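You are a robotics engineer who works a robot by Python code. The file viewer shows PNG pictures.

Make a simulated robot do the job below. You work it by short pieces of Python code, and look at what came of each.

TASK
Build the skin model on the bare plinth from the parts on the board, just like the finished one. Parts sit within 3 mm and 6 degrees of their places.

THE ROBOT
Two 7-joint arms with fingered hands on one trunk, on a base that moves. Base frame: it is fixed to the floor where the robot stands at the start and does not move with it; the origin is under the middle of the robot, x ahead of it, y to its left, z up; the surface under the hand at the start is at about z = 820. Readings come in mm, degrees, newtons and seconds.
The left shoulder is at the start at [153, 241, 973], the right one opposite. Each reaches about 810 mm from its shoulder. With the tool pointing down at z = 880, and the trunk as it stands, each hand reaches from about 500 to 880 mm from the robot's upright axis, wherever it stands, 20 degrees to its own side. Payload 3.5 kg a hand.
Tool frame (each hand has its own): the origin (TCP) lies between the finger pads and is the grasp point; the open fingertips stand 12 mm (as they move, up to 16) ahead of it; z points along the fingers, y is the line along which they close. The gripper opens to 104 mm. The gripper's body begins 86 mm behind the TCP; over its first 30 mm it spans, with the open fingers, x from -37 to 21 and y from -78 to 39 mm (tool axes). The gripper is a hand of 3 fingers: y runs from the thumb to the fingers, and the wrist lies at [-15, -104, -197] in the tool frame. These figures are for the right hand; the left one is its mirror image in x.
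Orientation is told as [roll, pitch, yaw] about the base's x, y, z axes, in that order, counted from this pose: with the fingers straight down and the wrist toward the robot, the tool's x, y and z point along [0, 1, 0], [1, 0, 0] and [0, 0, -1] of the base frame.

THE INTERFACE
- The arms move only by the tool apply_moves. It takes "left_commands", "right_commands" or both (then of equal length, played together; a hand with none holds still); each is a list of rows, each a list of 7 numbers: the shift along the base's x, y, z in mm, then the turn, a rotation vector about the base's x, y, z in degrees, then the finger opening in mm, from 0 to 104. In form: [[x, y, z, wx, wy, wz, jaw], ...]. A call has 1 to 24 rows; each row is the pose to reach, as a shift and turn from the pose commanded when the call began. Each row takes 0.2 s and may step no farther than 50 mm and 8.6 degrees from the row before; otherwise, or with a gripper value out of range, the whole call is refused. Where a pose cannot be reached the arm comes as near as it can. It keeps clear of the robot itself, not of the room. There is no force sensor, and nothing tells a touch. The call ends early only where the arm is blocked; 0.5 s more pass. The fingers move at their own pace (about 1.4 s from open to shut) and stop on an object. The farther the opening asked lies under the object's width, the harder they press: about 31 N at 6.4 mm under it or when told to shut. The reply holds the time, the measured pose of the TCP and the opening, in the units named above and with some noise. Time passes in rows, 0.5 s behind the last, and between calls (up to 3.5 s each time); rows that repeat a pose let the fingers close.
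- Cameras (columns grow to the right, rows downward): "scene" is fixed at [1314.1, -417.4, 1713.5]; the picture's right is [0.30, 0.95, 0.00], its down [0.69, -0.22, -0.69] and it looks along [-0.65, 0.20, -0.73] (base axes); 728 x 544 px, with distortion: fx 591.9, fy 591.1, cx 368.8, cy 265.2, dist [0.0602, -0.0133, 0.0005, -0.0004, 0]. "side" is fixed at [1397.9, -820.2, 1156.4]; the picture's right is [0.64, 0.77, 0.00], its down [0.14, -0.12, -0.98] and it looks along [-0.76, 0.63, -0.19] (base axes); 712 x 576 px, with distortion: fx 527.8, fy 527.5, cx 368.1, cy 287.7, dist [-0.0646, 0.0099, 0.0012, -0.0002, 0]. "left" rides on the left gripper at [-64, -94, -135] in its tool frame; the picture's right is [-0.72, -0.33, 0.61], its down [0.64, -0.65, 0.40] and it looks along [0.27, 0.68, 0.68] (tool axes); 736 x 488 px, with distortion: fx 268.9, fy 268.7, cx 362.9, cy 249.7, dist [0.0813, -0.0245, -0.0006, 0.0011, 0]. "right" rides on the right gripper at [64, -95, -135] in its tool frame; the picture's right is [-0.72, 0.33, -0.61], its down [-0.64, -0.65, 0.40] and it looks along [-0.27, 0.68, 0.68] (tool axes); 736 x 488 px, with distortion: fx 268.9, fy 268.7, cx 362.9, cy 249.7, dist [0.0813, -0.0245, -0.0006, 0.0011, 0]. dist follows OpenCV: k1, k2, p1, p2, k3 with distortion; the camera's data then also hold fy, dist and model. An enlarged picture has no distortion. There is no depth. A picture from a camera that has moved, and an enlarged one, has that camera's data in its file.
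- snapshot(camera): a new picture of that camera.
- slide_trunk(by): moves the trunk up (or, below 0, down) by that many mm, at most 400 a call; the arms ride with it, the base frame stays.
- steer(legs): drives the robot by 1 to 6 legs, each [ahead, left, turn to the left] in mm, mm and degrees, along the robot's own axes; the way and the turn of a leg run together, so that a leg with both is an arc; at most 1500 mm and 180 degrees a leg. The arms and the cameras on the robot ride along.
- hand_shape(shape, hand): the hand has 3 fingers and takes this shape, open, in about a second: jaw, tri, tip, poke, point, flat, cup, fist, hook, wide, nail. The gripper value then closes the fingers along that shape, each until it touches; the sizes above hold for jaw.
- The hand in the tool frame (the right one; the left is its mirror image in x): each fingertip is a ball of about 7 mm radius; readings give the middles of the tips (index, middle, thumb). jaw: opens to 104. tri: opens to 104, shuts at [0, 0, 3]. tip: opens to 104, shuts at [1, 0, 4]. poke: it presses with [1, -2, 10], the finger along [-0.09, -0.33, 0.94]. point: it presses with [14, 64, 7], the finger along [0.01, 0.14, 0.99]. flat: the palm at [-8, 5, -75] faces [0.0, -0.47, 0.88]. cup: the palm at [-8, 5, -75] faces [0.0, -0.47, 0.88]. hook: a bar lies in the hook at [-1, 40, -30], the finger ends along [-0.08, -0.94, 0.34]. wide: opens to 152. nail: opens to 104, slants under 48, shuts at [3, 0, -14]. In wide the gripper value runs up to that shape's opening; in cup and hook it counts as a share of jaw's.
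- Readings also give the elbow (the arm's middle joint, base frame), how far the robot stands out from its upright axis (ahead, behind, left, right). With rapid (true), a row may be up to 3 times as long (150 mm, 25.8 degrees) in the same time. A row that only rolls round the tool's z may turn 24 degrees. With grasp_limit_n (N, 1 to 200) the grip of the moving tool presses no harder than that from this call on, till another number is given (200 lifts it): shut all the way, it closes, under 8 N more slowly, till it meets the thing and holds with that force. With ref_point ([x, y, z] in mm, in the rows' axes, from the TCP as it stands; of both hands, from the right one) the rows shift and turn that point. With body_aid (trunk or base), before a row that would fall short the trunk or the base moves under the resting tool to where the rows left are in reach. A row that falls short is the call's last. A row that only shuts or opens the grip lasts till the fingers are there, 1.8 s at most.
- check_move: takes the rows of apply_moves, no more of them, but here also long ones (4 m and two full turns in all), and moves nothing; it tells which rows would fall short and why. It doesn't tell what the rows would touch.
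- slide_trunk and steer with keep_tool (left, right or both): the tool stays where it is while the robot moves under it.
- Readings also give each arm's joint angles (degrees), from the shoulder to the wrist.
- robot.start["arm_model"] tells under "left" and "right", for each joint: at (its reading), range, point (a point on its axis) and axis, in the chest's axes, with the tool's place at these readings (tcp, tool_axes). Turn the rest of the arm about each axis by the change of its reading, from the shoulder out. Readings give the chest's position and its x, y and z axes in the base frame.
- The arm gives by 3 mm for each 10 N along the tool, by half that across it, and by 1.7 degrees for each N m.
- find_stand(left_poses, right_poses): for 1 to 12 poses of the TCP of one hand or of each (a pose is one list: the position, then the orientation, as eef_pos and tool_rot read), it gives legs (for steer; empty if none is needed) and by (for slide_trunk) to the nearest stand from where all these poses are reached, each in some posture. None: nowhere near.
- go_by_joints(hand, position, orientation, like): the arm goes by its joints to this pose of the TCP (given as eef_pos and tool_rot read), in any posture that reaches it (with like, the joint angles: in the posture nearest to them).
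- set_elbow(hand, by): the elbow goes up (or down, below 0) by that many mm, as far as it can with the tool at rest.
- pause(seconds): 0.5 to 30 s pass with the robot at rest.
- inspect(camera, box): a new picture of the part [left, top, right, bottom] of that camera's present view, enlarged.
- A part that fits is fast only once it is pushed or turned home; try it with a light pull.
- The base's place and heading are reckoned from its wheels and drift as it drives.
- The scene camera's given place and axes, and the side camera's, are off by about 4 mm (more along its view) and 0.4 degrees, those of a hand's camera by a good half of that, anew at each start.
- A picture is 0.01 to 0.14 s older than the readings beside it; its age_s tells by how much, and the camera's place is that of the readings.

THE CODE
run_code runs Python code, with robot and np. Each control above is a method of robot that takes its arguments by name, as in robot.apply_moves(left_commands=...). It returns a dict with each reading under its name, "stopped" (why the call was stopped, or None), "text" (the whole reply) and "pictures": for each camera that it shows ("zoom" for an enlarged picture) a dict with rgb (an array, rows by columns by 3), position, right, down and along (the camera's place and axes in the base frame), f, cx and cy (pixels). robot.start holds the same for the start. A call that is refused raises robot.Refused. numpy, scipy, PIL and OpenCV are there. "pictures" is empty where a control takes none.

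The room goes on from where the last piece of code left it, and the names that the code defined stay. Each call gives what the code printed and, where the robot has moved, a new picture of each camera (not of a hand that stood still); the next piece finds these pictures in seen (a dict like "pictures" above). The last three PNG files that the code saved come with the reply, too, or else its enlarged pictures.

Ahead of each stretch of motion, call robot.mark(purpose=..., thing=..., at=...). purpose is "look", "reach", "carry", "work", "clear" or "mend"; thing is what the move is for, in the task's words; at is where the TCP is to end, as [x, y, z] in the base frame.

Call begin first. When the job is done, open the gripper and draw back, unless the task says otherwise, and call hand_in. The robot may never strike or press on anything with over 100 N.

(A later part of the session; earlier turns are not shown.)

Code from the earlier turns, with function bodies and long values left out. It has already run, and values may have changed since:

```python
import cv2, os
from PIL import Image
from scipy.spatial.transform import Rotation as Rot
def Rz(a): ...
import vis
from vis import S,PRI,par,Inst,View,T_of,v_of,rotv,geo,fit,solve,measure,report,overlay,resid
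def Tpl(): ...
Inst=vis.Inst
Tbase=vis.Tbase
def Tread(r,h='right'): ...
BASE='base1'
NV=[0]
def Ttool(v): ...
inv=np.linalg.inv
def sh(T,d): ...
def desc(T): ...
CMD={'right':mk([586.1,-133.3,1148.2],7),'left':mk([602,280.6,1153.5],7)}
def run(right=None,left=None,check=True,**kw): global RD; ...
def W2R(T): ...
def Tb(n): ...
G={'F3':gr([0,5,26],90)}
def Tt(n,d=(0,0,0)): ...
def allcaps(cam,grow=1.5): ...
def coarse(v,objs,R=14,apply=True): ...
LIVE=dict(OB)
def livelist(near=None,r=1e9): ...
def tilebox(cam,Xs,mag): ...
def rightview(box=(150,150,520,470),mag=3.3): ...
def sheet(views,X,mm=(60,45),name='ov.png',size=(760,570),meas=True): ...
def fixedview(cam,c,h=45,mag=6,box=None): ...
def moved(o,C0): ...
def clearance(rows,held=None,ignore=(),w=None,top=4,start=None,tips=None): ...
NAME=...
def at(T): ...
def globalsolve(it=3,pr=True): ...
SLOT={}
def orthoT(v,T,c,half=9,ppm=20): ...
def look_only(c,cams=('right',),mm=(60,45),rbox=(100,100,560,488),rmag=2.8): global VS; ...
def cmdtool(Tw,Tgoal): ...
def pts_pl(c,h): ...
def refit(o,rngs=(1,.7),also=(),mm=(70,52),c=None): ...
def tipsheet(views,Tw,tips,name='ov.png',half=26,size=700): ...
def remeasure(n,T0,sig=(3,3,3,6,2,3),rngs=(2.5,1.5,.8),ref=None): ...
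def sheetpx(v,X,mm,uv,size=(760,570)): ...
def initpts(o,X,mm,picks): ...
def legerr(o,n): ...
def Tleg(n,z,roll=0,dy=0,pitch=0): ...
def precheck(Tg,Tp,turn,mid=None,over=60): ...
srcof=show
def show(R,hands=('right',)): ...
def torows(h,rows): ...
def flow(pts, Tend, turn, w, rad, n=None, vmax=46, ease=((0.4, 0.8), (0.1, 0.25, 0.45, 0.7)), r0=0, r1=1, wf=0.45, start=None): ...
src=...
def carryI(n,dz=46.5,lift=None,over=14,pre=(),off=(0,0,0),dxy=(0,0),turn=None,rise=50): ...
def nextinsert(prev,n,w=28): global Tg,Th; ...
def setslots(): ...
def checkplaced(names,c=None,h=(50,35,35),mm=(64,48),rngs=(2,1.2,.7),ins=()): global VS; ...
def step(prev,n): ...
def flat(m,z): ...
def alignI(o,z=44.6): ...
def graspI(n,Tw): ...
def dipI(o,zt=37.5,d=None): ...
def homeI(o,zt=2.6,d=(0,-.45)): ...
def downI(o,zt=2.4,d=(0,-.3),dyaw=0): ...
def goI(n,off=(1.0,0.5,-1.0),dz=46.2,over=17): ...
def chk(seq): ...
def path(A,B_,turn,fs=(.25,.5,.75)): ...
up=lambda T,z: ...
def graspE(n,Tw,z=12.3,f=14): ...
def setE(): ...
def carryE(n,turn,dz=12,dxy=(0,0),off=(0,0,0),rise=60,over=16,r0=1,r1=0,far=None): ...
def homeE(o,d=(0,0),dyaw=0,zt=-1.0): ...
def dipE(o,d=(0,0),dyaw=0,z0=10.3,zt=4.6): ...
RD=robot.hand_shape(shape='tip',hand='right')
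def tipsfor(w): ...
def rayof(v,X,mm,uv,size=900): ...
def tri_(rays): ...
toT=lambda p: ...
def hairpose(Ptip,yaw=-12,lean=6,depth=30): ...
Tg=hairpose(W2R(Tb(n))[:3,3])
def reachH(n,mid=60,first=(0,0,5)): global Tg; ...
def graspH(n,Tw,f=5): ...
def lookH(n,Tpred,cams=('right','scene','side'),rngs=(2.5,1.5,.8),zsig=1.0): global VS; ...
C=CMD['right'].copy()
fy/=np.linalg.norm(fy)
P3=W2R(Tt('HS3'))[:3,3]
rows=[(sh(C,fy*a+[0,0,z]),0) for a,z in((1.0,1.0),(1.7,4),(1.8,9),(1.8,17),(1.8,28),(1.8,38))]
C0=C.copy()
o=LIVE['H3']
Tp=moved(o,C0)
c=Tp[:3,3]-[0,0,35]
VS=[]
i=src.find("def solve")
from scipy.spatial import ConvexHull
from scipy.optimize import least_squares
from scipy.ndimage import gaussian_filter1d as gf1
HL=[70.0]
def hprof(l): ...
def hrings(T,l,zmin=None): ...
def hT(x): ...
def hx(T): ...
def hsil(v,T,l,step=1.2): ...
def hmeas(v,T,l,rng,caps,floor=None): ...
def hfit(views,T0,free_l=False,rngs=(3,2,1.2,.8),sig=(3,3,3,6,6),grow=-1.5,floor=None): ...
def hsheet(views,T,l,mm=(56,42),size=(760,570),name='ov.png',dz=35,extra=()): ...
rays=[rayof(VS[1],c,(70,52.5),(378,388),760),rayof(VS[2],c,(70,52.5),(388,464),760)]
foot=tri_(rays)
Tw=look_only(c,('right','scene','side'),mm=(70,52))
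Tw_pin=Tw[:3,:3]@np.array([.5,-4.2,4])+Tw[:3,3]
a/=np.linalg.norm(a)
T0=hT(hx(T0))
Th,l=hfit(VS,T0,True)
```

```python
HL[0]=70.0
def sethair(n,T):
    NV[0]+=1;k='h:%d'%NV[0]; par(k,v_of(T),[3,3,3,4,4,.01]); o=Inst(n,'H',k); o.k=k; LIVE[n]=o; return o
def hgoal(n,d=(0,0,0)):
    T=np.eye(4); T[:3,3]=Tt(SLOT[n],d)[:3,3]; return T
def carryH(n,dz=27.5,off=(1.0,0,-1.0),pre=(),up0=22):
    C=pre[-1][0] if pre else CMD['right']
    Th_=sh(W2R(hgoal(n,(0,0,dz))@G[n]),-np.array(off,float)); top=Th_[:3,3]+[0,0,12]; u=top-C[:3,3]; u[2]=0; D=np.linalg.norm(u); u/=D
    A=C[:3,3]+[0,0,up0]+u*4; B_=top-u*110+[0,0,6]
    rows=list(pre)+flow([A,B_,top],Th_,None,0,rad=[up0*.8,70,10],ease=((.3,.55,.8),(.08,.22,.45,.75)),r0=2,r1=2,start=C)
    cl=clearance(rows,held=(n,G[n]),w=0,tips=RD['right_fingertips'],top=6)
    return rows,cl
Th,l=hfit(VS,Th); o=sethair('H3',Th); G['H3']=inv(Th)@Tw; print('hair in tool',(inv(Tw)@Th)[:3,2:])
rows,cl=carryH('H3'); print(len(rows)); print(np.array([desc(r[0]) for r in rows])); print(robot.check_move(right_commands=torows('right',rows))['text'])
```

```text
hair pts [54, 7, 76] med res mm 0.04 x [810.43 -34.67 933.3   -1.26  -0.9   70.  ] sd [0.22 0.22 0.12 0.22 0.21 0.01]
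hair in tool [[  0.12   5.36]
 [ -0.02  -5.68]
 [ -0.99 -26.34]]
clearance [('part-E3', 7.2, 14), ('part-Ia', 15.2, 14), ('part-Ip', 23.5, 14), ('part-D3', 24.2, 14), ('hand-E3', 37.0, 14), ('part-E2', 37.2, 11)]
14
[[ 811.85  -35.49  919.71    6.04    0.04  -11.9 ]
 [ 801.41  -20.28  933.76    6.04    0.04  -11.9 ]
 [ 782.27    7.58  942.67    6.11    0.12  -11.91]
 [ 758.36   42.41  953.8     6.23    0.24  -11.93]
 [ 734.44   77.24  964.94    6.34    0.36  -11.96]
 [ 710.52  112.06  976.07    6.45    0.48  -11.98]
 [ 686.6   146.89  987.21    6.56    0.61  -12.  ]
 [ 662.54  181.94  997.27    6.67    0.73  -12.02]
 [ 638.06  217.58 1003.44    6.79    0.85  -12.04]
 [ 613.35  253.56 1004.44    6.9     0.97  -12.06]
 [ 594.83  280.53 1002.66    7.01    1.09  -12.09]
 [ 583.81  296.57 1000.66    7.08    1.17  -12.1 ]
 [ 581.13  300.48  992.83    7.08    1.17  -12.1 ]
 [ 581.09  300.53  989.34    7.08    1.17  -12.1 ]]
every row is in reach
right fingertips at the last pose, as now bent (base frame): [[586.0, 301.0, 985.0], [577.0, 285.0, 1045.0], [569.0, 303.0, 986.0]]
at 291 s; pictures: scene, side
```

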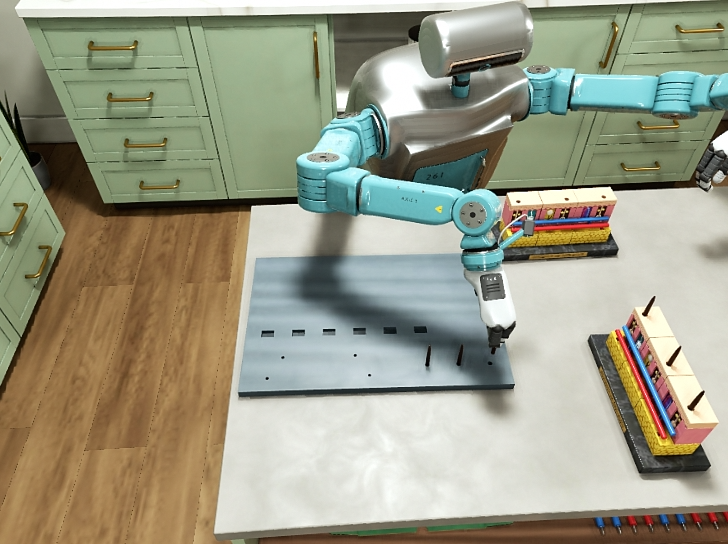

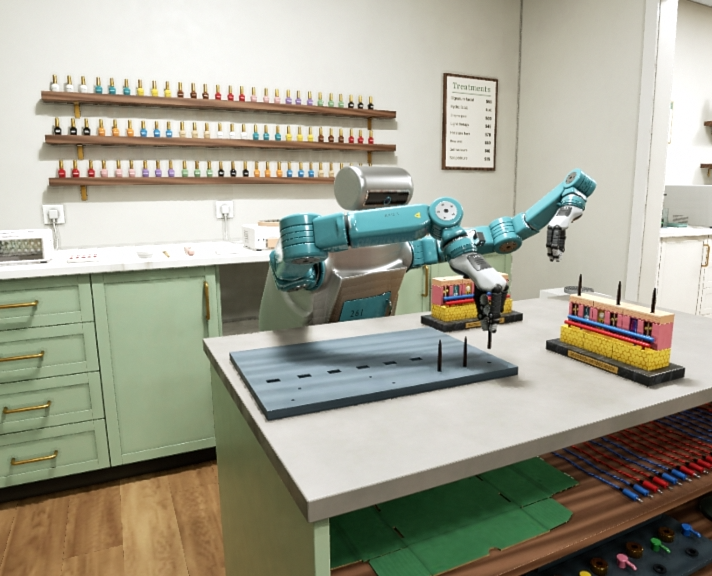

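```python
robot.mark(purpose='carry',thing=NAME['H3'],at=at(W2R(hgoal('H3')@G['H3'])))
run(rows); print(RD['right_fingertips'])
def holering(n,r=4.6):
    a=np.linspace(0,2*np.pi,24,endpoint=False); c=Tt(SLOT[n],(0,0,-47))[:3,3]; return c+np.c_[r*np.cos(a),r*np.sin(a),0*a]
def obsH(n,Tpred=None,cams=('right','scene','side','left'),mm=(52,39),floor=None,rngs=(3,2,1.2,.8),dz=48,sig=(3,3,3,6,6)):
    global VS
    Tq=Tbase(BASE)@Tread(RD,'right')@inv(G[n]) if Tpred is None else Tpred; sethair(n,Tq); c=Tq[:3,3]-[0,0,45]; VS=[]
    for cam in cams:
        if cam=='right':
            v=rightview(); v.insts=[x for x in livelist(c,260) if x.name!=n]; coarse(v,v.insts,R=10)
        else:
            m=6 if cam!='left' else 5; v=fixedview(cam,c,mag=m,box=tilebox(cam,pts_pl((inv(Tpl())@np.r_[c-[0,0,15],1])[:3],(55,45,65)),m)); v.insts=[x for x in v.insts if x.name!=n]
        VS.append(v)
    fit(VS,[v.loc[1] for v in VS],(2,1.2,.7)); report(VS); Tw=Ttool(VS[0]) if cams[0]=='right' else None
    if Tpred is None and Tw is not None: Tq=Tw@inv(G[n])
    Etop=Tt(SLOT[n],(0,0,-47))[2,3]
    Th,l=hfit(VS,Tq,rngs=rngs,floor=Etop+.8,sig=sig); o=sethair(n,Th); g=hgoal(n)[:3,3]; Rp=Tpl()[:3,:3]; a=Th[:3,2]; foot=Th[:3,3]-a*HL[0]
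    print(n,'tip err',(Th[:3,3]-g)@Rp,'foot vs hole top',(foot-g+[0,0,47])@Rp,'tilt',np.degrees(a@Rp)[:2])
    if Tw is not None:
        Hh=inv(Tw)@Th; print('tip in tool',Hh[:3,3],'axis',Hh[:3,2],'at pinch',Hh[:3,3]+Hh[:3,2]*(4-Hh[2,3])/Hh[2,2],'tool-cmd',desc(W2R(Tw))-desc(CMD['right'])); G[n]=inv(Th)@Tw
    hsheet(VS,Th,l,mm,dz=dz,extra=[holering(n)]); return o,Tw
o,Tw=obsH('H3')
```

```text
cmd [581.09 300.53 989.34   7.08   1.17 -12.1 ] rows 14
right t 294.2 pos [583.  299.6 990.8] rot [  7.2   0.9 -12.1] w 0.0 q [155. -15. -90.  66.  94. -96. 101.] chest z 960.7
[[0.7, 4.5, 4.4], [-9.1, -3.7, -54.0], [0.8, -13.2, 2.5]]
r518 F1:4/0.04 F2:12/0.16 F3:35/0.21 D1:5/0.08 D2:16/0.19 D3:37/0.10 E1:23/0.05 E2:23/0.07 E3:41/0.08 PL:48/0.16 BD:5/0.01
sc519 F2:5/0.75 F3:13/0.32 D2:9/0.06 D3:17/0.07 E2:28/0.02 E3:41/0.09 Vb:32/0.09 Vr:31/0.03
si520 F1:19/0.31 F2:8/0.61 F3:25/0.27 D1:20/0.07 D2:22/0.07 D3:22/0.10 E1:25/0.11 E2:29/0.08 E3:37/0.12 Vb:51/0.27 Vr:52/0.09 PL:4/0.06
l521 F1:14/0.04 F2:11/0.11 F3:39/0.12 D1:22/0.15 D2:16/0.23 D3:38/0.04 E1:26/0.09 E2:27/0.06 E3:46/0.06 Vb:1/0.20 Vr:4/0.21 PL:25/0.06 BD:36/0.07
hair pts [58, 47, 88, 94] med res mm 0.07 x [ 580.87  303.98 1017.31    0.38    0.19   70.  ] sd [0.06 0.11 0.08 0.13 0.08 0.01]
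H3 tip err [ 1.23 -2.03 29.5 ] foot vs hole top [ 1.64 -1.68  6.5 ] tilt [-0.34 -0.3 ]
tip in tool [  5.68  -5.17 -26.51] axis [ 0.12 -0.01 -0.99] at pinch [ 2.07 -4.89  4.  ] tool-cmd [ 2.85  0.53  0.84 -0.01 -0.36  0.  ]
at 294 s; pictures: scene, right, side, ov.png
```

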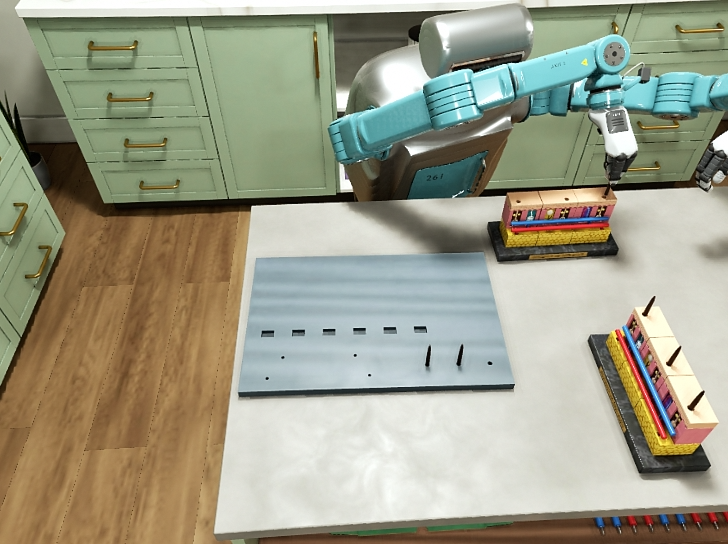

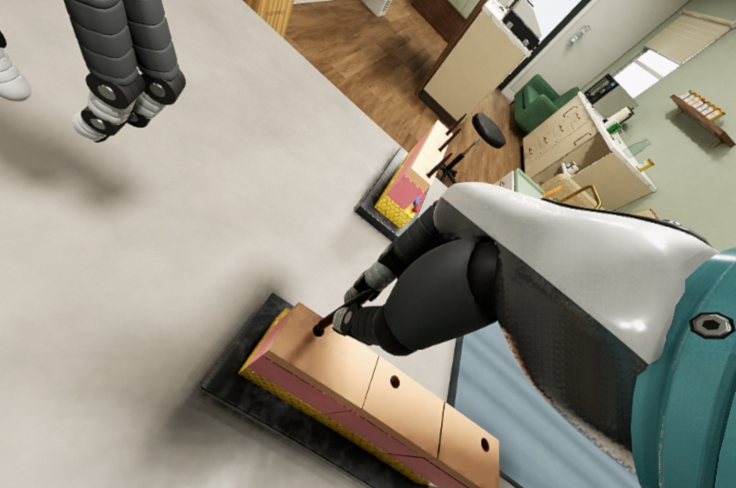

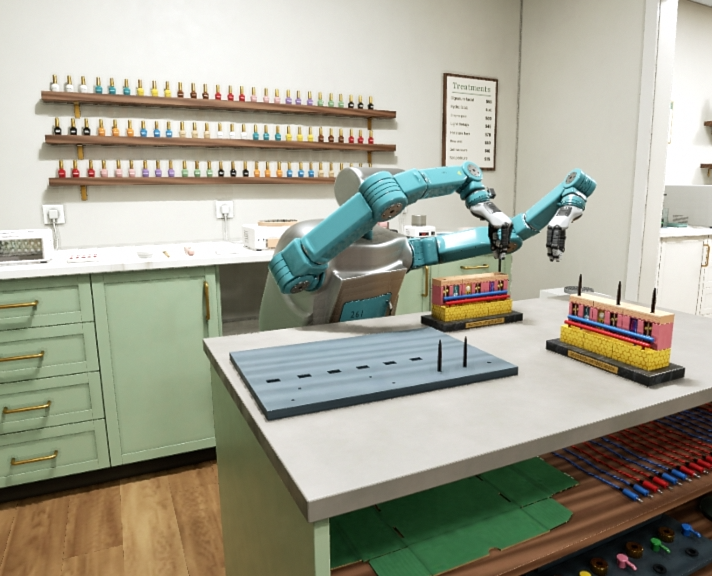

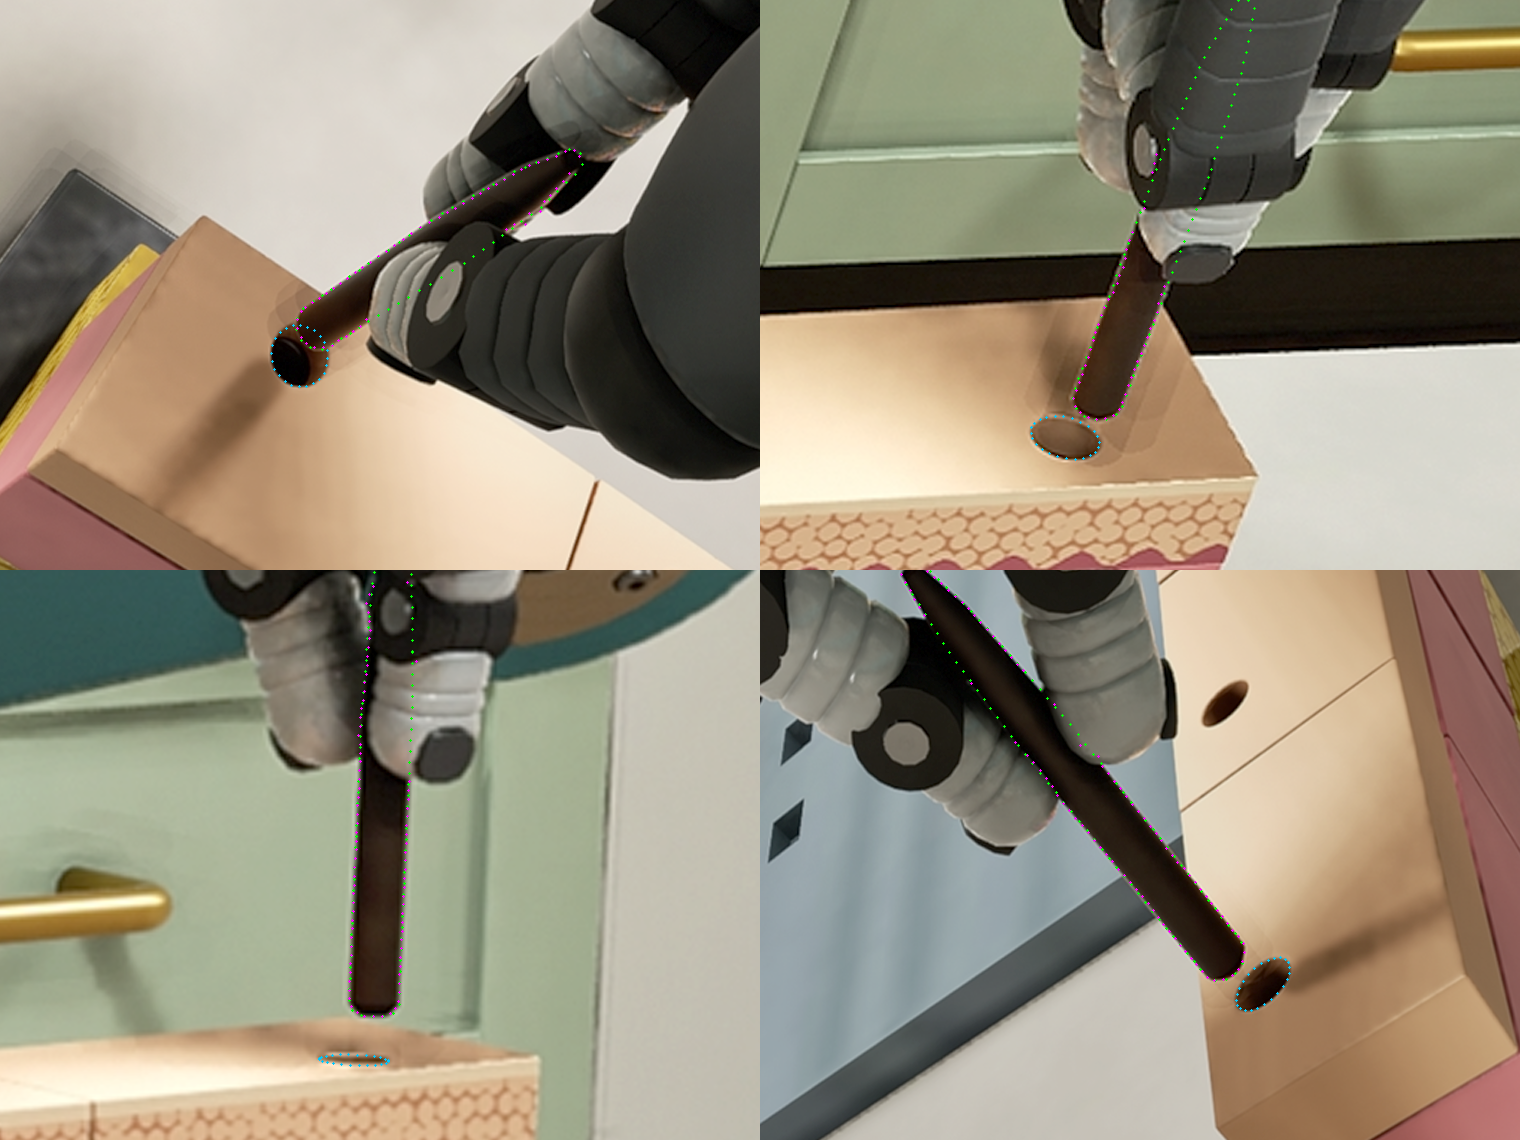

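```python
def footerr(n):
    Th=LIVE[n].T(); foot=Th[:3,3]-Th[:3,2]*HL[0]; g=hgoal(n,(0,0,-47))[:3,3]; return foot-g   # world
def dipH(n,depth=5,gain=.85):
    e=footerr(n); d=-np.r_[e[:2]-np.clip((1-gain)*e[:2],-.5,.5),0]; Rb=Tbase(BASE)[:3,:3]; d=Rb.T@d; C=CMD['right']; h=e[2]
    rows=[(sh(C,d*.6+[0,0,-h*.2]),0),(sh(C,d+[0,0,-h*.55]),0),(sh(C,d+[0,0,-h+.5]),0),(sh(C,d+[0,0,-h-depth*.5]),0),(sh(C,d+[0,0,-h-depth]),0)]
    run(rows); print(RD['right_fingertips'])
dipH('H3'); o,Tw=obsH('H3')
```

```text
cmd [579.41 299.48 977.84   7.08   1.17 -12.1 ] rows 5
right t 295.7 pos [580.2 297.9 978.4] rot [  7.1   1.  -12. ] w 0.0 q [154. -14. -90.  69.  93. -96. 103.] chest z 960.7
[[0.7, 4.5, 4.4], [-9.1, -3.7, -54.0], [0.8, -13.2, 2.5]]
r524 F1:5/0.04 F2:12/0.12 F3:35/0.16 D1:6/0.08 D2:16/0.21 D3:37/0.08 E1:26/0.05 E2:19/0.07 E3:39/0.09 PL:48/0.17 BD:3/0.01
sc525 F2:6/0.70 F3:15/0.28 D2:11/0.08 D3:17/0.09 E2:30/0.02 E3:35/0.06 Vb:32/0.11 Vr:31/0.03 PL:1/0.04
si526 F1:21/0.29 F2:16/0.51 F3:30/0.27 D1:23/0.10 D2:22/0.07 D3:22/0.09 E1:26/0.13 E2:29/0.06 E3:37/0.13 Vb:51/0.29 Vr:52/0.09 PL:6/0.01
l527 F1:14/0.04 F2:11/0.11 F3:40/0.13 D1:22/0.27 D2:16/0.20 D3:38/0.06 E1:19/0.09 E2:16/0.05 E3:43/0.08 Vb:1/0.22 Vr:4/0.21 PL:33/0.07 BD:20/0.06
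hair pts [44, 30, 69, 78] med res mm 0.07 x [ 578.22  303.02 1004.59    0.34    0.4    70.  ] sd [0.07 0.12 0.18 0.17 0.11 0.01]
H3 tip err [-0.3   0.34 16.78] foot vs hole top [ 0.01  0.92 -6.21] tilt [-0.25 -0.5 ]
tip in tool [  5.75  -5.16 -26.16] axis [ 0.12 -0.01 -0.99] at pinch [ 2.16 -4.96  4.  ] tool-cmd [ 1.83  0.49 -0.05 -0.05 -0.31  0.01]
at 296 s; pictures: scene, right, side, ov.png
```

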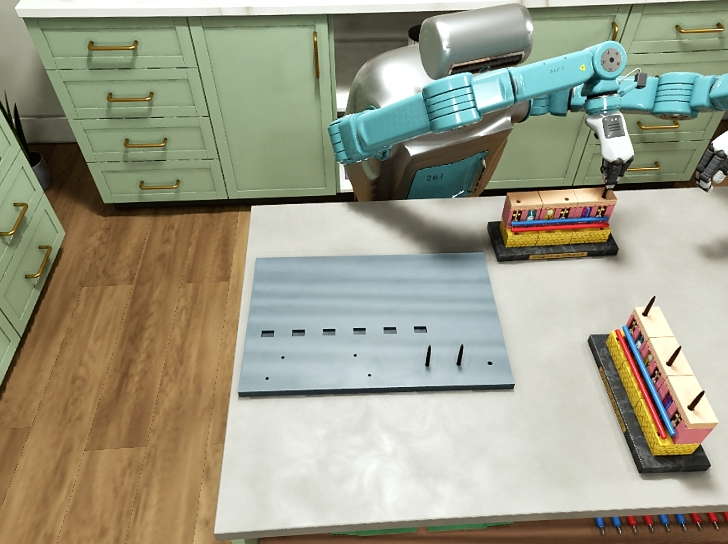

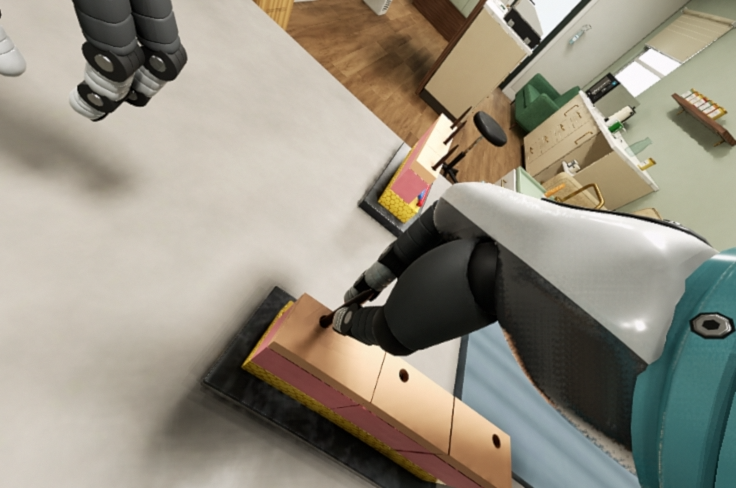

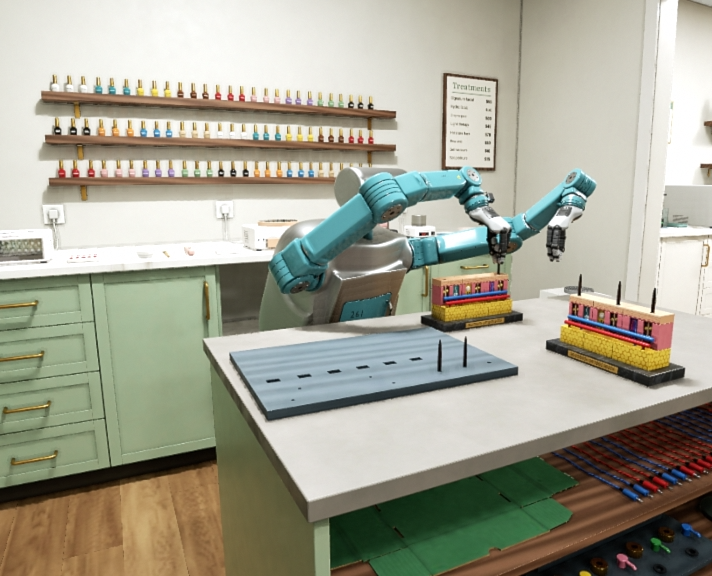

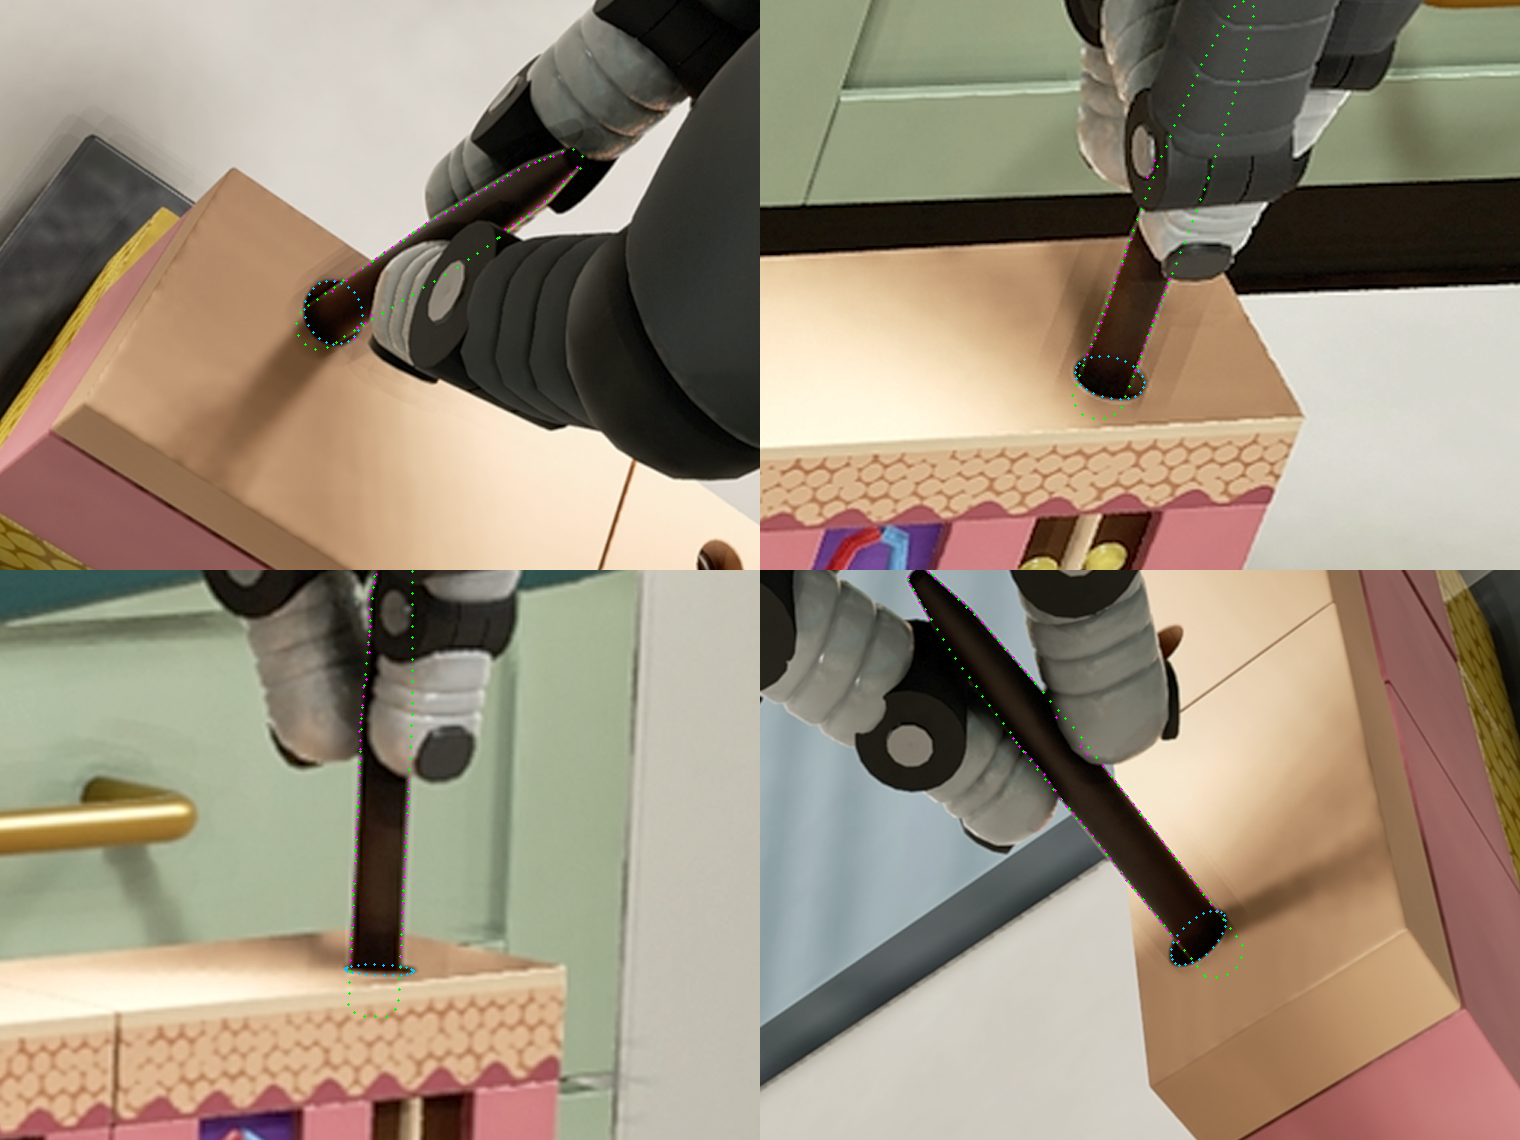

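```python
def homeH(n,left=.3,gain=.7):
    e=footerr(n); Th=LIVE[n].T(); h=Th[2,3]-hgoal(n)[2,3]-left; d=Tbase(BASE)[:3,:3].T@np.r_[-gain*e[:2],0]; C=CMD['right']
    run([(sh(C,d*a+[0,0,-h*b]),0) for a,b in((.7,.14),(1,.36),(1,.6),(1,.8),(1,.93),(1,1))]); print(RD['right_fingertips'])
homeH('H3'); o,Tw=obsH('H3',dz=35)
```

```text
cmd [580.05 299.33 961.35   7.08   1.17 -12.1 ] rows 6
right t 297.0 pos [580.6 298.2 961.9] rot [  7.3   0.9 -12. ] w 0.0 q [152. -14. -91.  72.  92. -95. 106.] chest z 960.6
[[0.7, 4.5, 4.4], [-9.1, -3.7, -54.0], [0.8, -13.2, 2.5]]
r530 F1:4/0.06 F2:12/0.10 F3:35/0.15 D1:5/0.10 D2:16/0.28 D3:37/0.09 E1:20/0.08 E2:19/0.07 E3:36/0.09 PL:48/0.14 BD:4/0.01
sc531 F2:9/0.67 F3:24/0.17 D2:13/0.11 D3:17/0.07 E2:32/0.01 E3:30/0.03 Vb:34/0.10 Vr:33/0.02 PL:3/0.04
si532 F1:32/0.31 F2:16/0.49 F3:30/0.28 D1:23/0.10 D2:22/0.07 D3:22/0.09 E1:26/0.17 E2:29/0.07 E3:37/0.16 Vb:51/0.30 Vr:52/0.10 PL:13/0.16
l533 F1:14/0.06 F2:11/0.12 F3:40/0.13 D1:22/0.15 D2:16/0.21 D3:38/0.05 E1:17/0.11 E2:15/0.05 E3:41/0.07 Vb:1/0.23 Vr:4/0.22 PL:43/0.07 BD:7/0.09
hair pts [34, 7, 43, 55] med res mm 0.11 x [578.98 301.89 987.81   1.12   0.22  70.  ] sd [0.08 0.13 0.19 0.29 0.17 0.01]
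H3 tip err [-1.23 -0.64  0.  ] foot vs hole top [  0.05  -0.07 -22.98] tilt [-1.05 -0.49]
tip in tool [  5.29  -4.98 -25.94] axis [ 0.11 -0.01 -0.99] at pinch [ 2.13 -4.77  4.  ] tool-cmd [ 1.86 -0.02 -0.06 -0.01 -0.31  0.  ]
at 297 s; pictures: scene, right, side, ov.png
```

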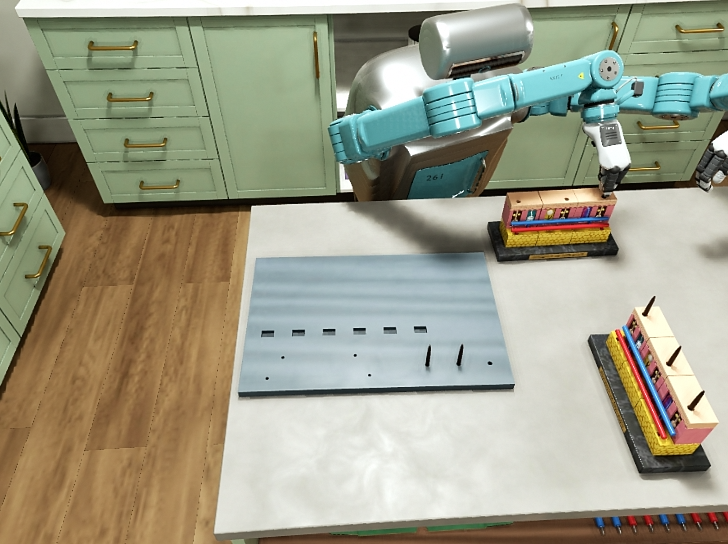

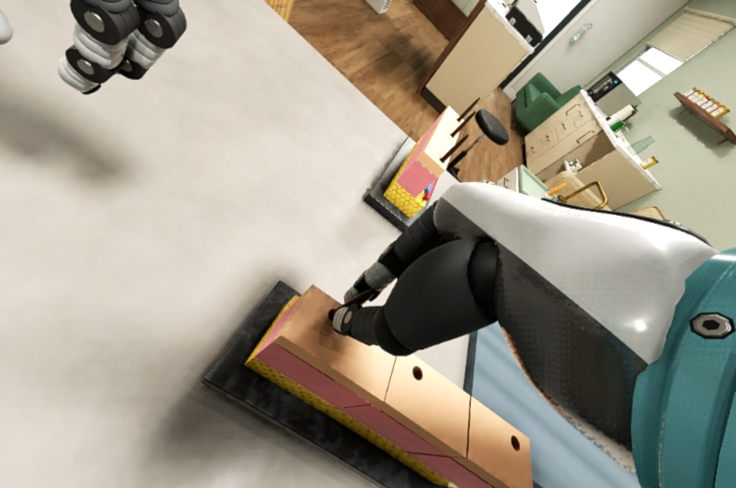

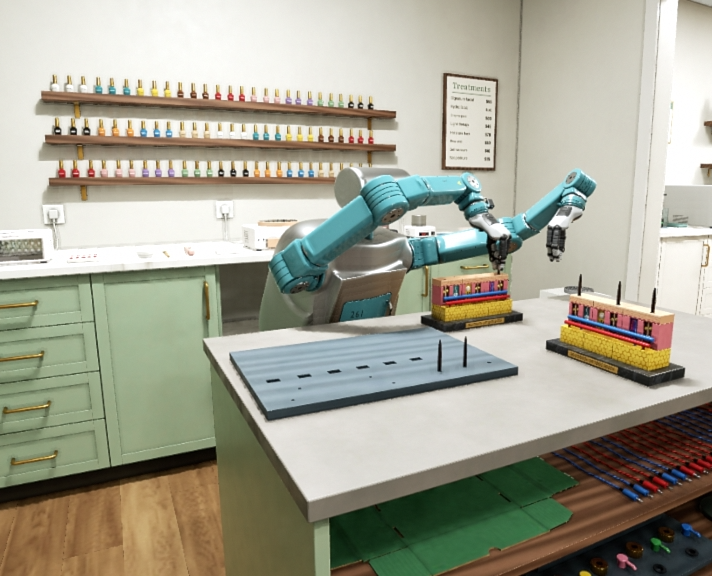

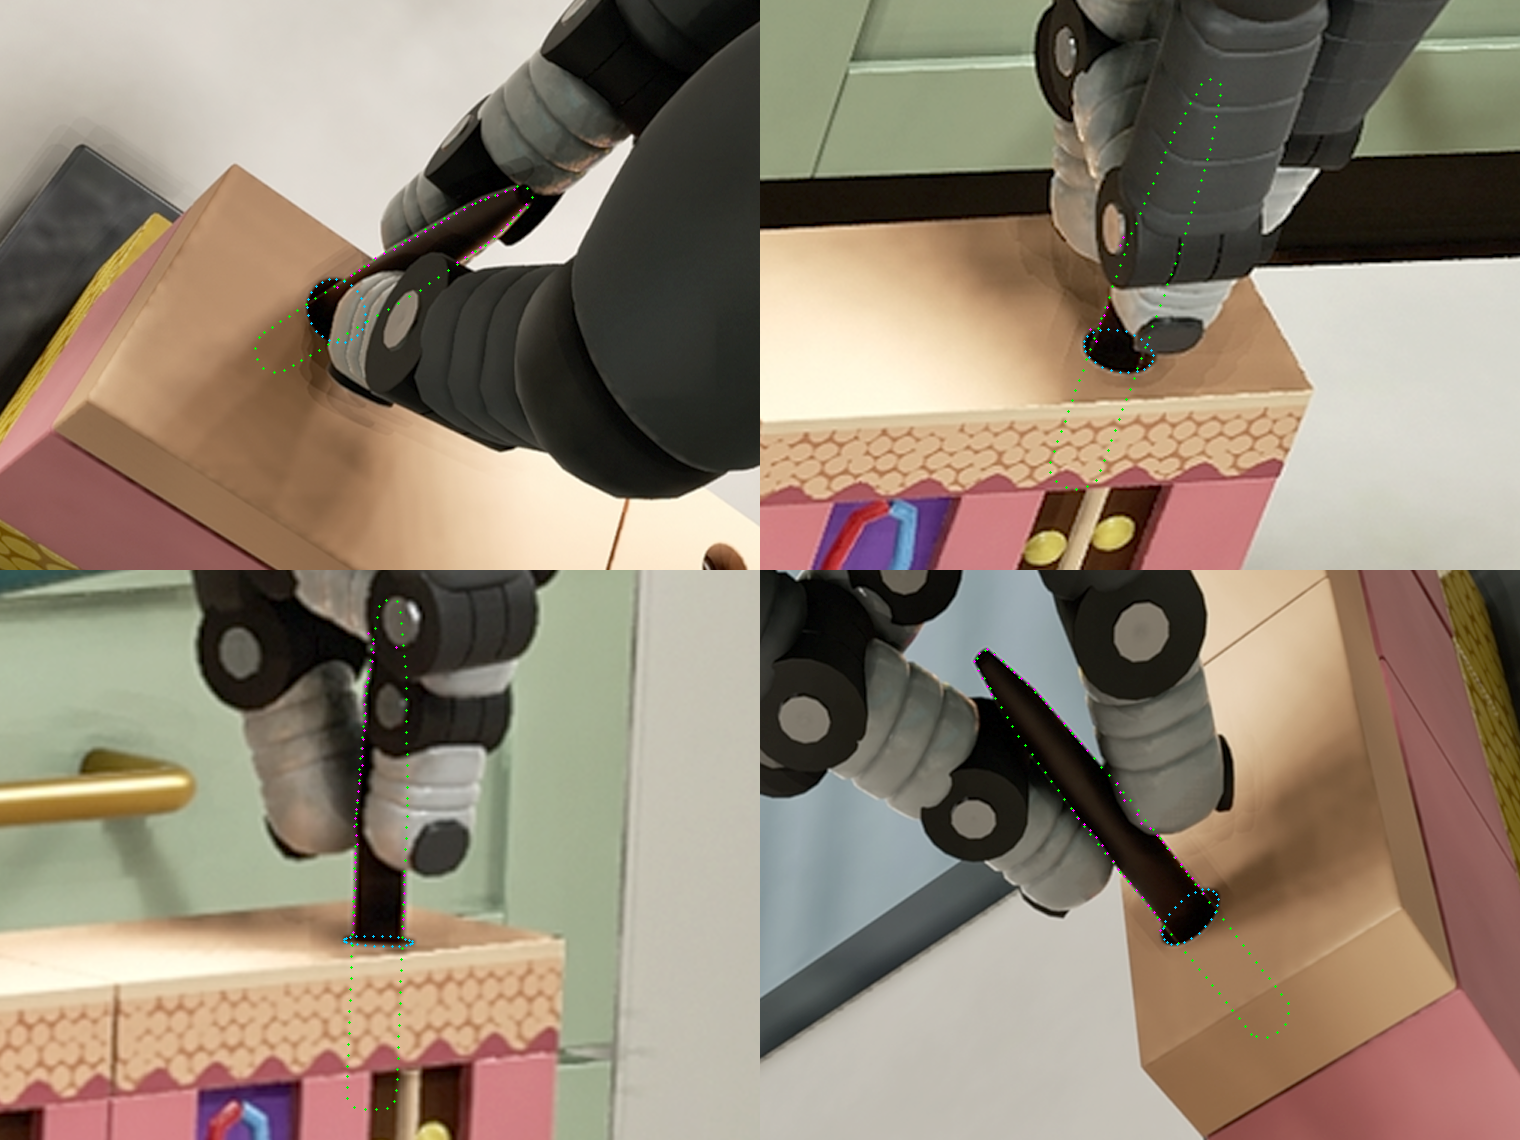

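```python
def releaseH(n,w=22,rise=48,back=2.0):
    C=CMD['right']; fy=C[:3,1].copy(); fy[2]=0; fy/=np.linalg.norm(fy); E=sh(C,-fy*back+[0,0,rise])
    robot.mark(purpose='clear',thing=NAME[n],at=at(E))
    run([(C,w)]+[(sh(C,-fy*back*a+[0,0,rise*b]),w) for a,b in((.6,.1),(1,.32),(1,.64),(1,1))]); print(RD['right_fingertips'])
releaseH('H3'); Gsave=G['H3'].copy(); o,Tw=obsH('H3',Tpred=LIVE['H3'].T(),dz=25)
```

```text
cmd [ 578.1   299.75 1009.35    7.08    1.17  -12.1 ] rows 5
right t 299.5 pos [ 579.5  297.  1007.3] rot [  7.1   0.9 -12. ] w 21.4 q [157. -15. -89.  64.  95. -98.  99.] chest z 959.6
[[-0.3, 18.6, 3.6], [-8.9, -4.0, -47.1], [-0.6, -19.2, 2.5]]
r536 F1:6/0.06 F2:12/0.12 F3:33/0.21 D1:8/0.25 D2:15/0.38 D3:36/0.08 E1:27/0.06 E2:17/0.06 E3:42/0.10 PL:50/0.15 BD:4/0.02
sc537 F2:13/0.29 F3:24/0.22 D2:13/0.08 D3:17/0.08 E2:31/0.02 E3:39/0.07 Vb:34/0.10 Vr:33/0.03 PL:3/0.05
si538 F1:32/0.33 F2:16/0.47 F3:30/0.26 D1:22/0.09 D2:22/0.06 D3:22/0.09 E1:26/0.11 E2:29/0.07 E3:37/0.12 Vb:51/0.27 Vr:52/0.09 PL:15/0.30
l539 F1:14/0.07 F2:11/0.12 F3:40/0.13 D1:22/0.14 D2:15/0.37 D3:37/0.06 E1:31/0.08 E2:33/0.03 E3:44/0.06 Vb:1/0.20 Vr:4/0.22 PL:41/0.07 BD:16/0.08
hair pts [41, 63, 77, 72] med res mm 0.05 x [578.29 304.02 986.82   0.14  -0.03  70.  ] sd [0.06 0.09 0.11 0.22 0.15 0.01]
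H3 tip err [ 0.69  0.51 -0.99] foot vs hole top [  0.87   0.52 -23.99] tilt [-0.15 -0.03]
tip in tool [ 2.57 -4.32 20.49] axis [ 0.12 -0.02 -0.99] at pinch [ 4.56 -4.57  4.  ] tool-cmd [ 2.54 -1.24 -2.63 -0.06 -0.29  0.04]
at 300 s; pictures: scene, right, side, ov.png
```

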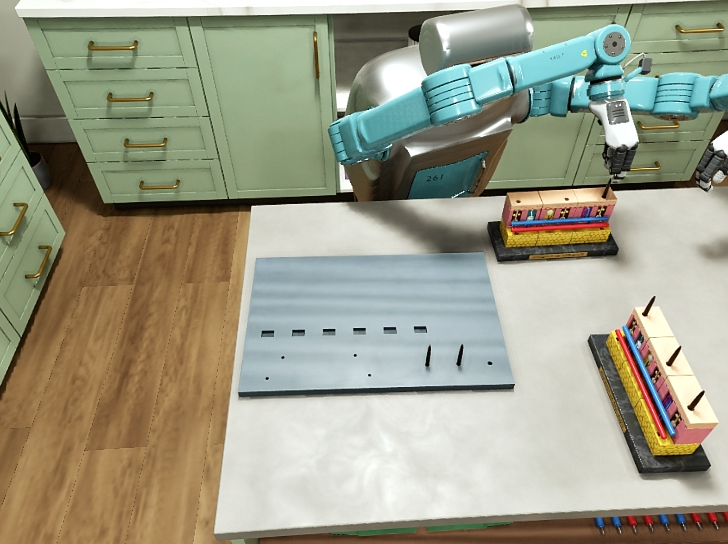

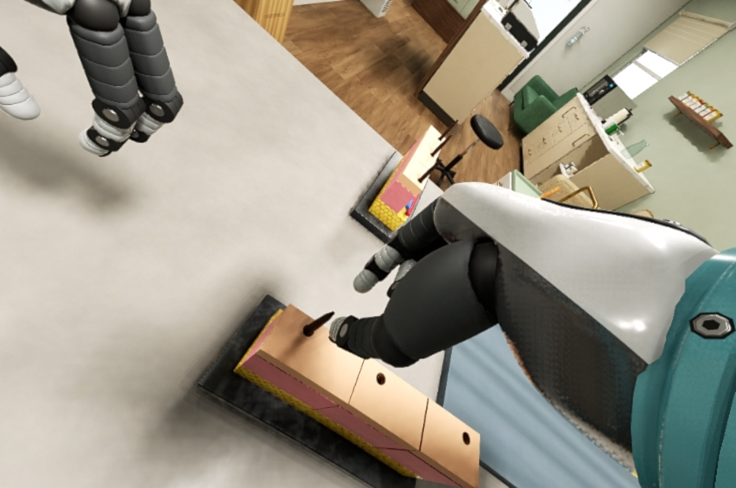

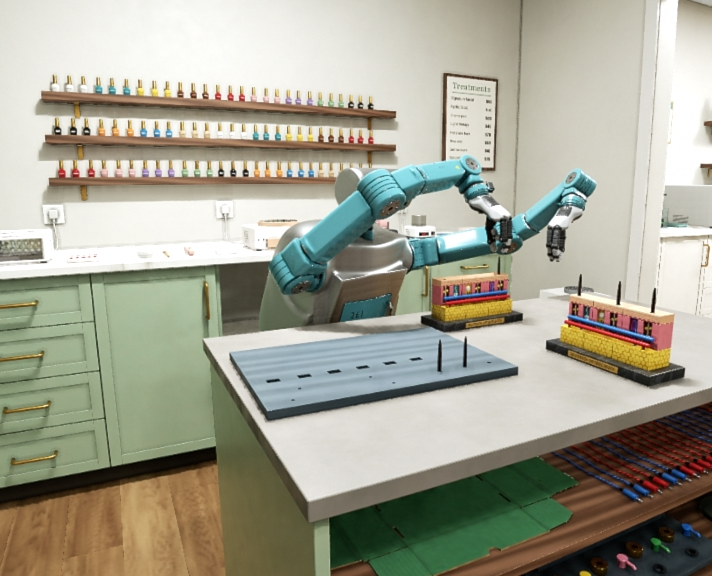

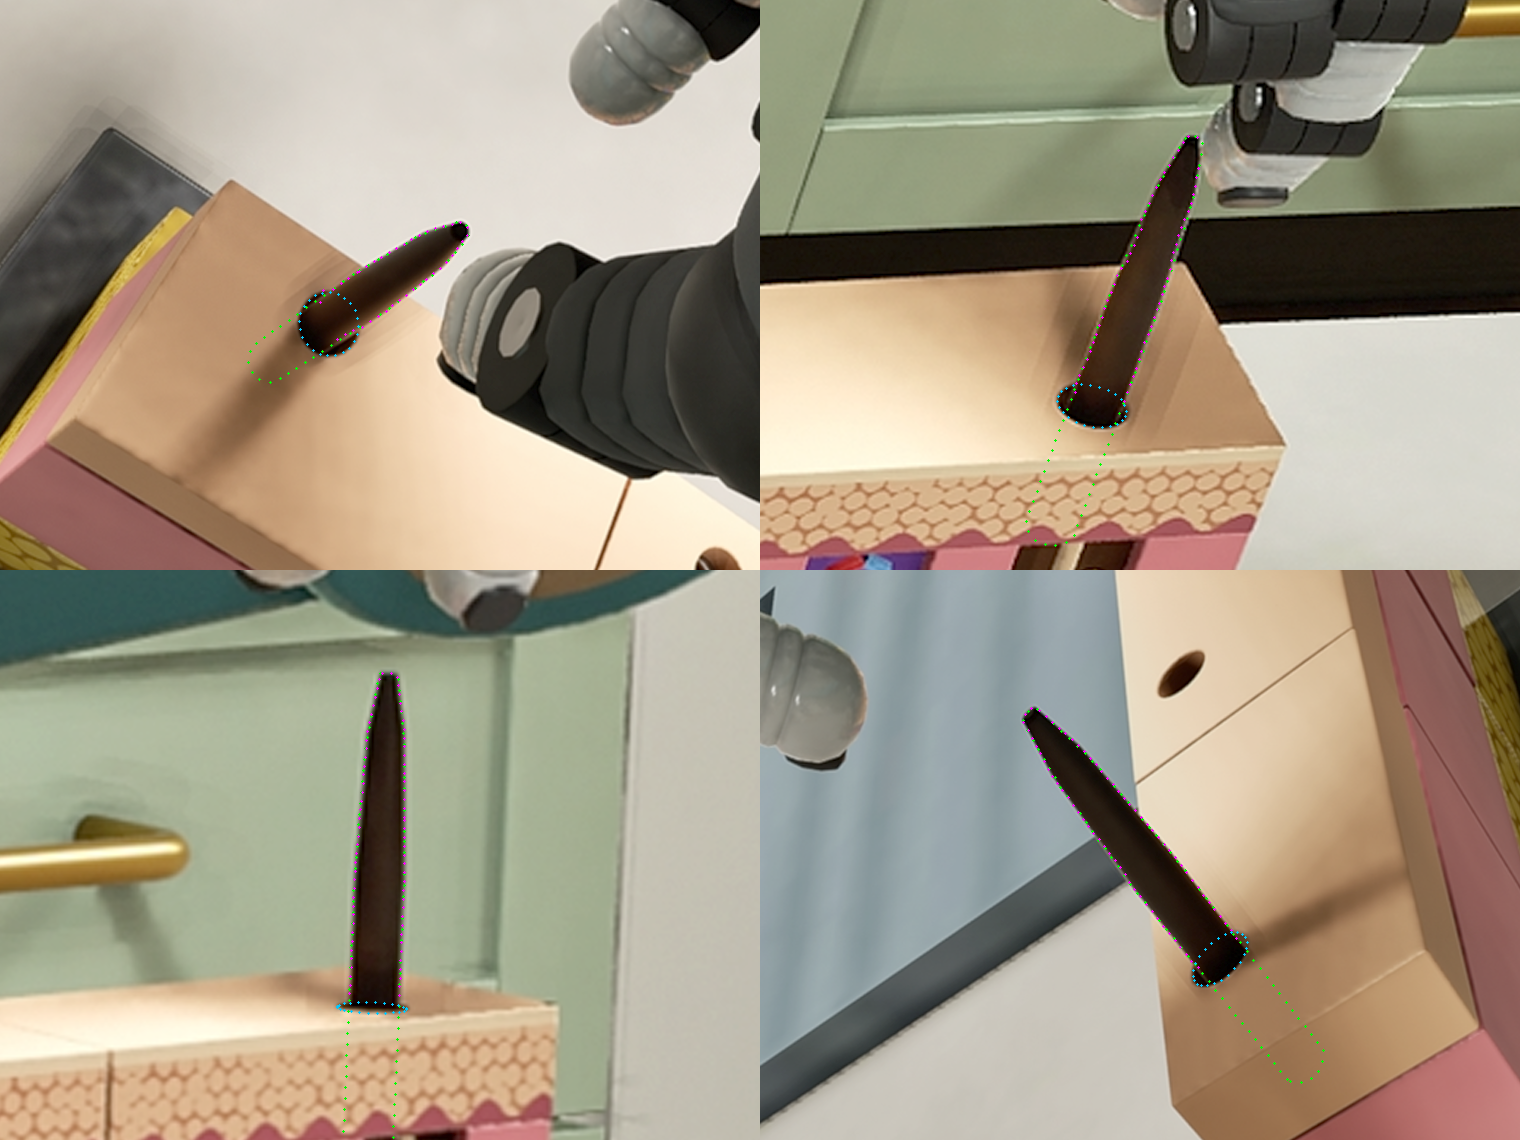

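```python
PINCH=np.array([1.3,-3.8,3.2])
reachH('H2',first=(0,0,4)); print(RD['right_fingertips'])
c=Tb('H2')[:3,3]-[0,0,25]; Tw=look_only(c,('right','side'))
Hh=inv(Tw)@Tb('H2'); print('tip in tool',Hh[:3,3],'at pinch',Hh[:3,3]+Hh[:3,2]*(3.2-Hh[2,3])/Hh[2,2])
```

```text
clearance [('hand-H2', 2.0, 14), ('hand-H3', 21.9, 1), ('hand-BD', 28.3, 15), ('hand-H1', 40.9, 15)]
Traceback (most recent call last):
  File "code158", line 2, in <module>
    reachH('H2',first=(0,0,4)); print(RD['right_fingertips'])
    ~~~~~~^^^^^^^^^^^^^^^^^^^^
  File "code144", line 6, in reachH
    if cl[0][1][0]<3.5: raise RuntimeError('tight')
                        ^^^^^^^^^^^^^^^^^^^^^^^^^^^
RuntimeError: tight
at 300 s; pictures: none, as the robot has not moved
```

```python
def reachH(n,mid=60,first=(0,0,5),w=25):
    global Tg
    Tg=hairpose(W2R(Tb(n))[:3,3]); Th=up(Tg,8); C1=CMD['right']; u=Tg[:3,3]-C1[:3,3]; u[2]=0; u/=np.linalg.norm(u)
    rows=flow([C1[:3,3]+u*mid+first,Tg[:3,3]+[0,0,72]],Th,None,w,rad=[40,26],r1=4,vmax=46,ease=((.5,.85),(.12,.28,.45,.7)),wf=.4)
    cl=clearance(rows,top=4); print(np.array([desc(r[0])[:3] for r in rows[-7:]]))
    if cl[0][1][0]<3.5: raise RuntimeError('tight')
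    robot.mark(purpose='reach',thing=NAME[n],at=at(Tg)); run(rows)
reachH('H2',first=(0,0,4)); print(RD['right_fingertips'])
c=Tb('H2')[:3,3]-[0,0,25]; Tw=look_only(c,('right','side'))
Hh=inv(Tw)@Tb('H2'); print('tip in tool',Hh[:3,3],'at pinch',Hh[:3,3]+Hh[:3,2]*(3.2-Hh[2,3])/Hh[2,2])
```

```text
clearance [('hand-H2', 4.4, 14), ('hand-H3', 22.0, 1), ('hand-BD', 28.3, 15), ('hand-H1', 40.9, 15)]
[[754.48  -9.81 958.35]
 [775.53 -46.75 950.45]
 [796.15 -82.94 939.9 ]
 [801.84 -92.93 913.34]
 [801.84 -92.93 893.88]
 [801.84 -92.93 881.77]
 [801.84 -92.93 876.59]]
cmd [801.84 -92.93 876.59   6.     0.   -12.  ] rows 15
right t 302.9 pos [802.9 -92.1 877.5] rot [  5.9   0.1 -11.9] w 22.5 q [ 137.   46. -102.   90.   76.  -73.   66.] chest z 961.4
[[-0.1, 19.4, 4.0], [-8.9, -4.0, -47.1], [-0.4, -20.4, 3.2]]
coarse (array([-3.,  5.]), np.float64(4.466689787400114))
r541 H2:10/0.04 BD:21/0.01
si542 H1:14/0.05 H2:12/0.03 PL:32/0.26 BD:30/0.04
noise [ 0.94 -1.17  0.05 -0.04 -0.02  0.03] tool-cmd [1.16 0.05 0.98 0.   0.07 0.11]
tip in tool [  3.22  -4.95 -17.72] at pinch [ 0.98 -4.82  3.2 ]
at 303 s; pictures: scene, right, side, ov.png
```

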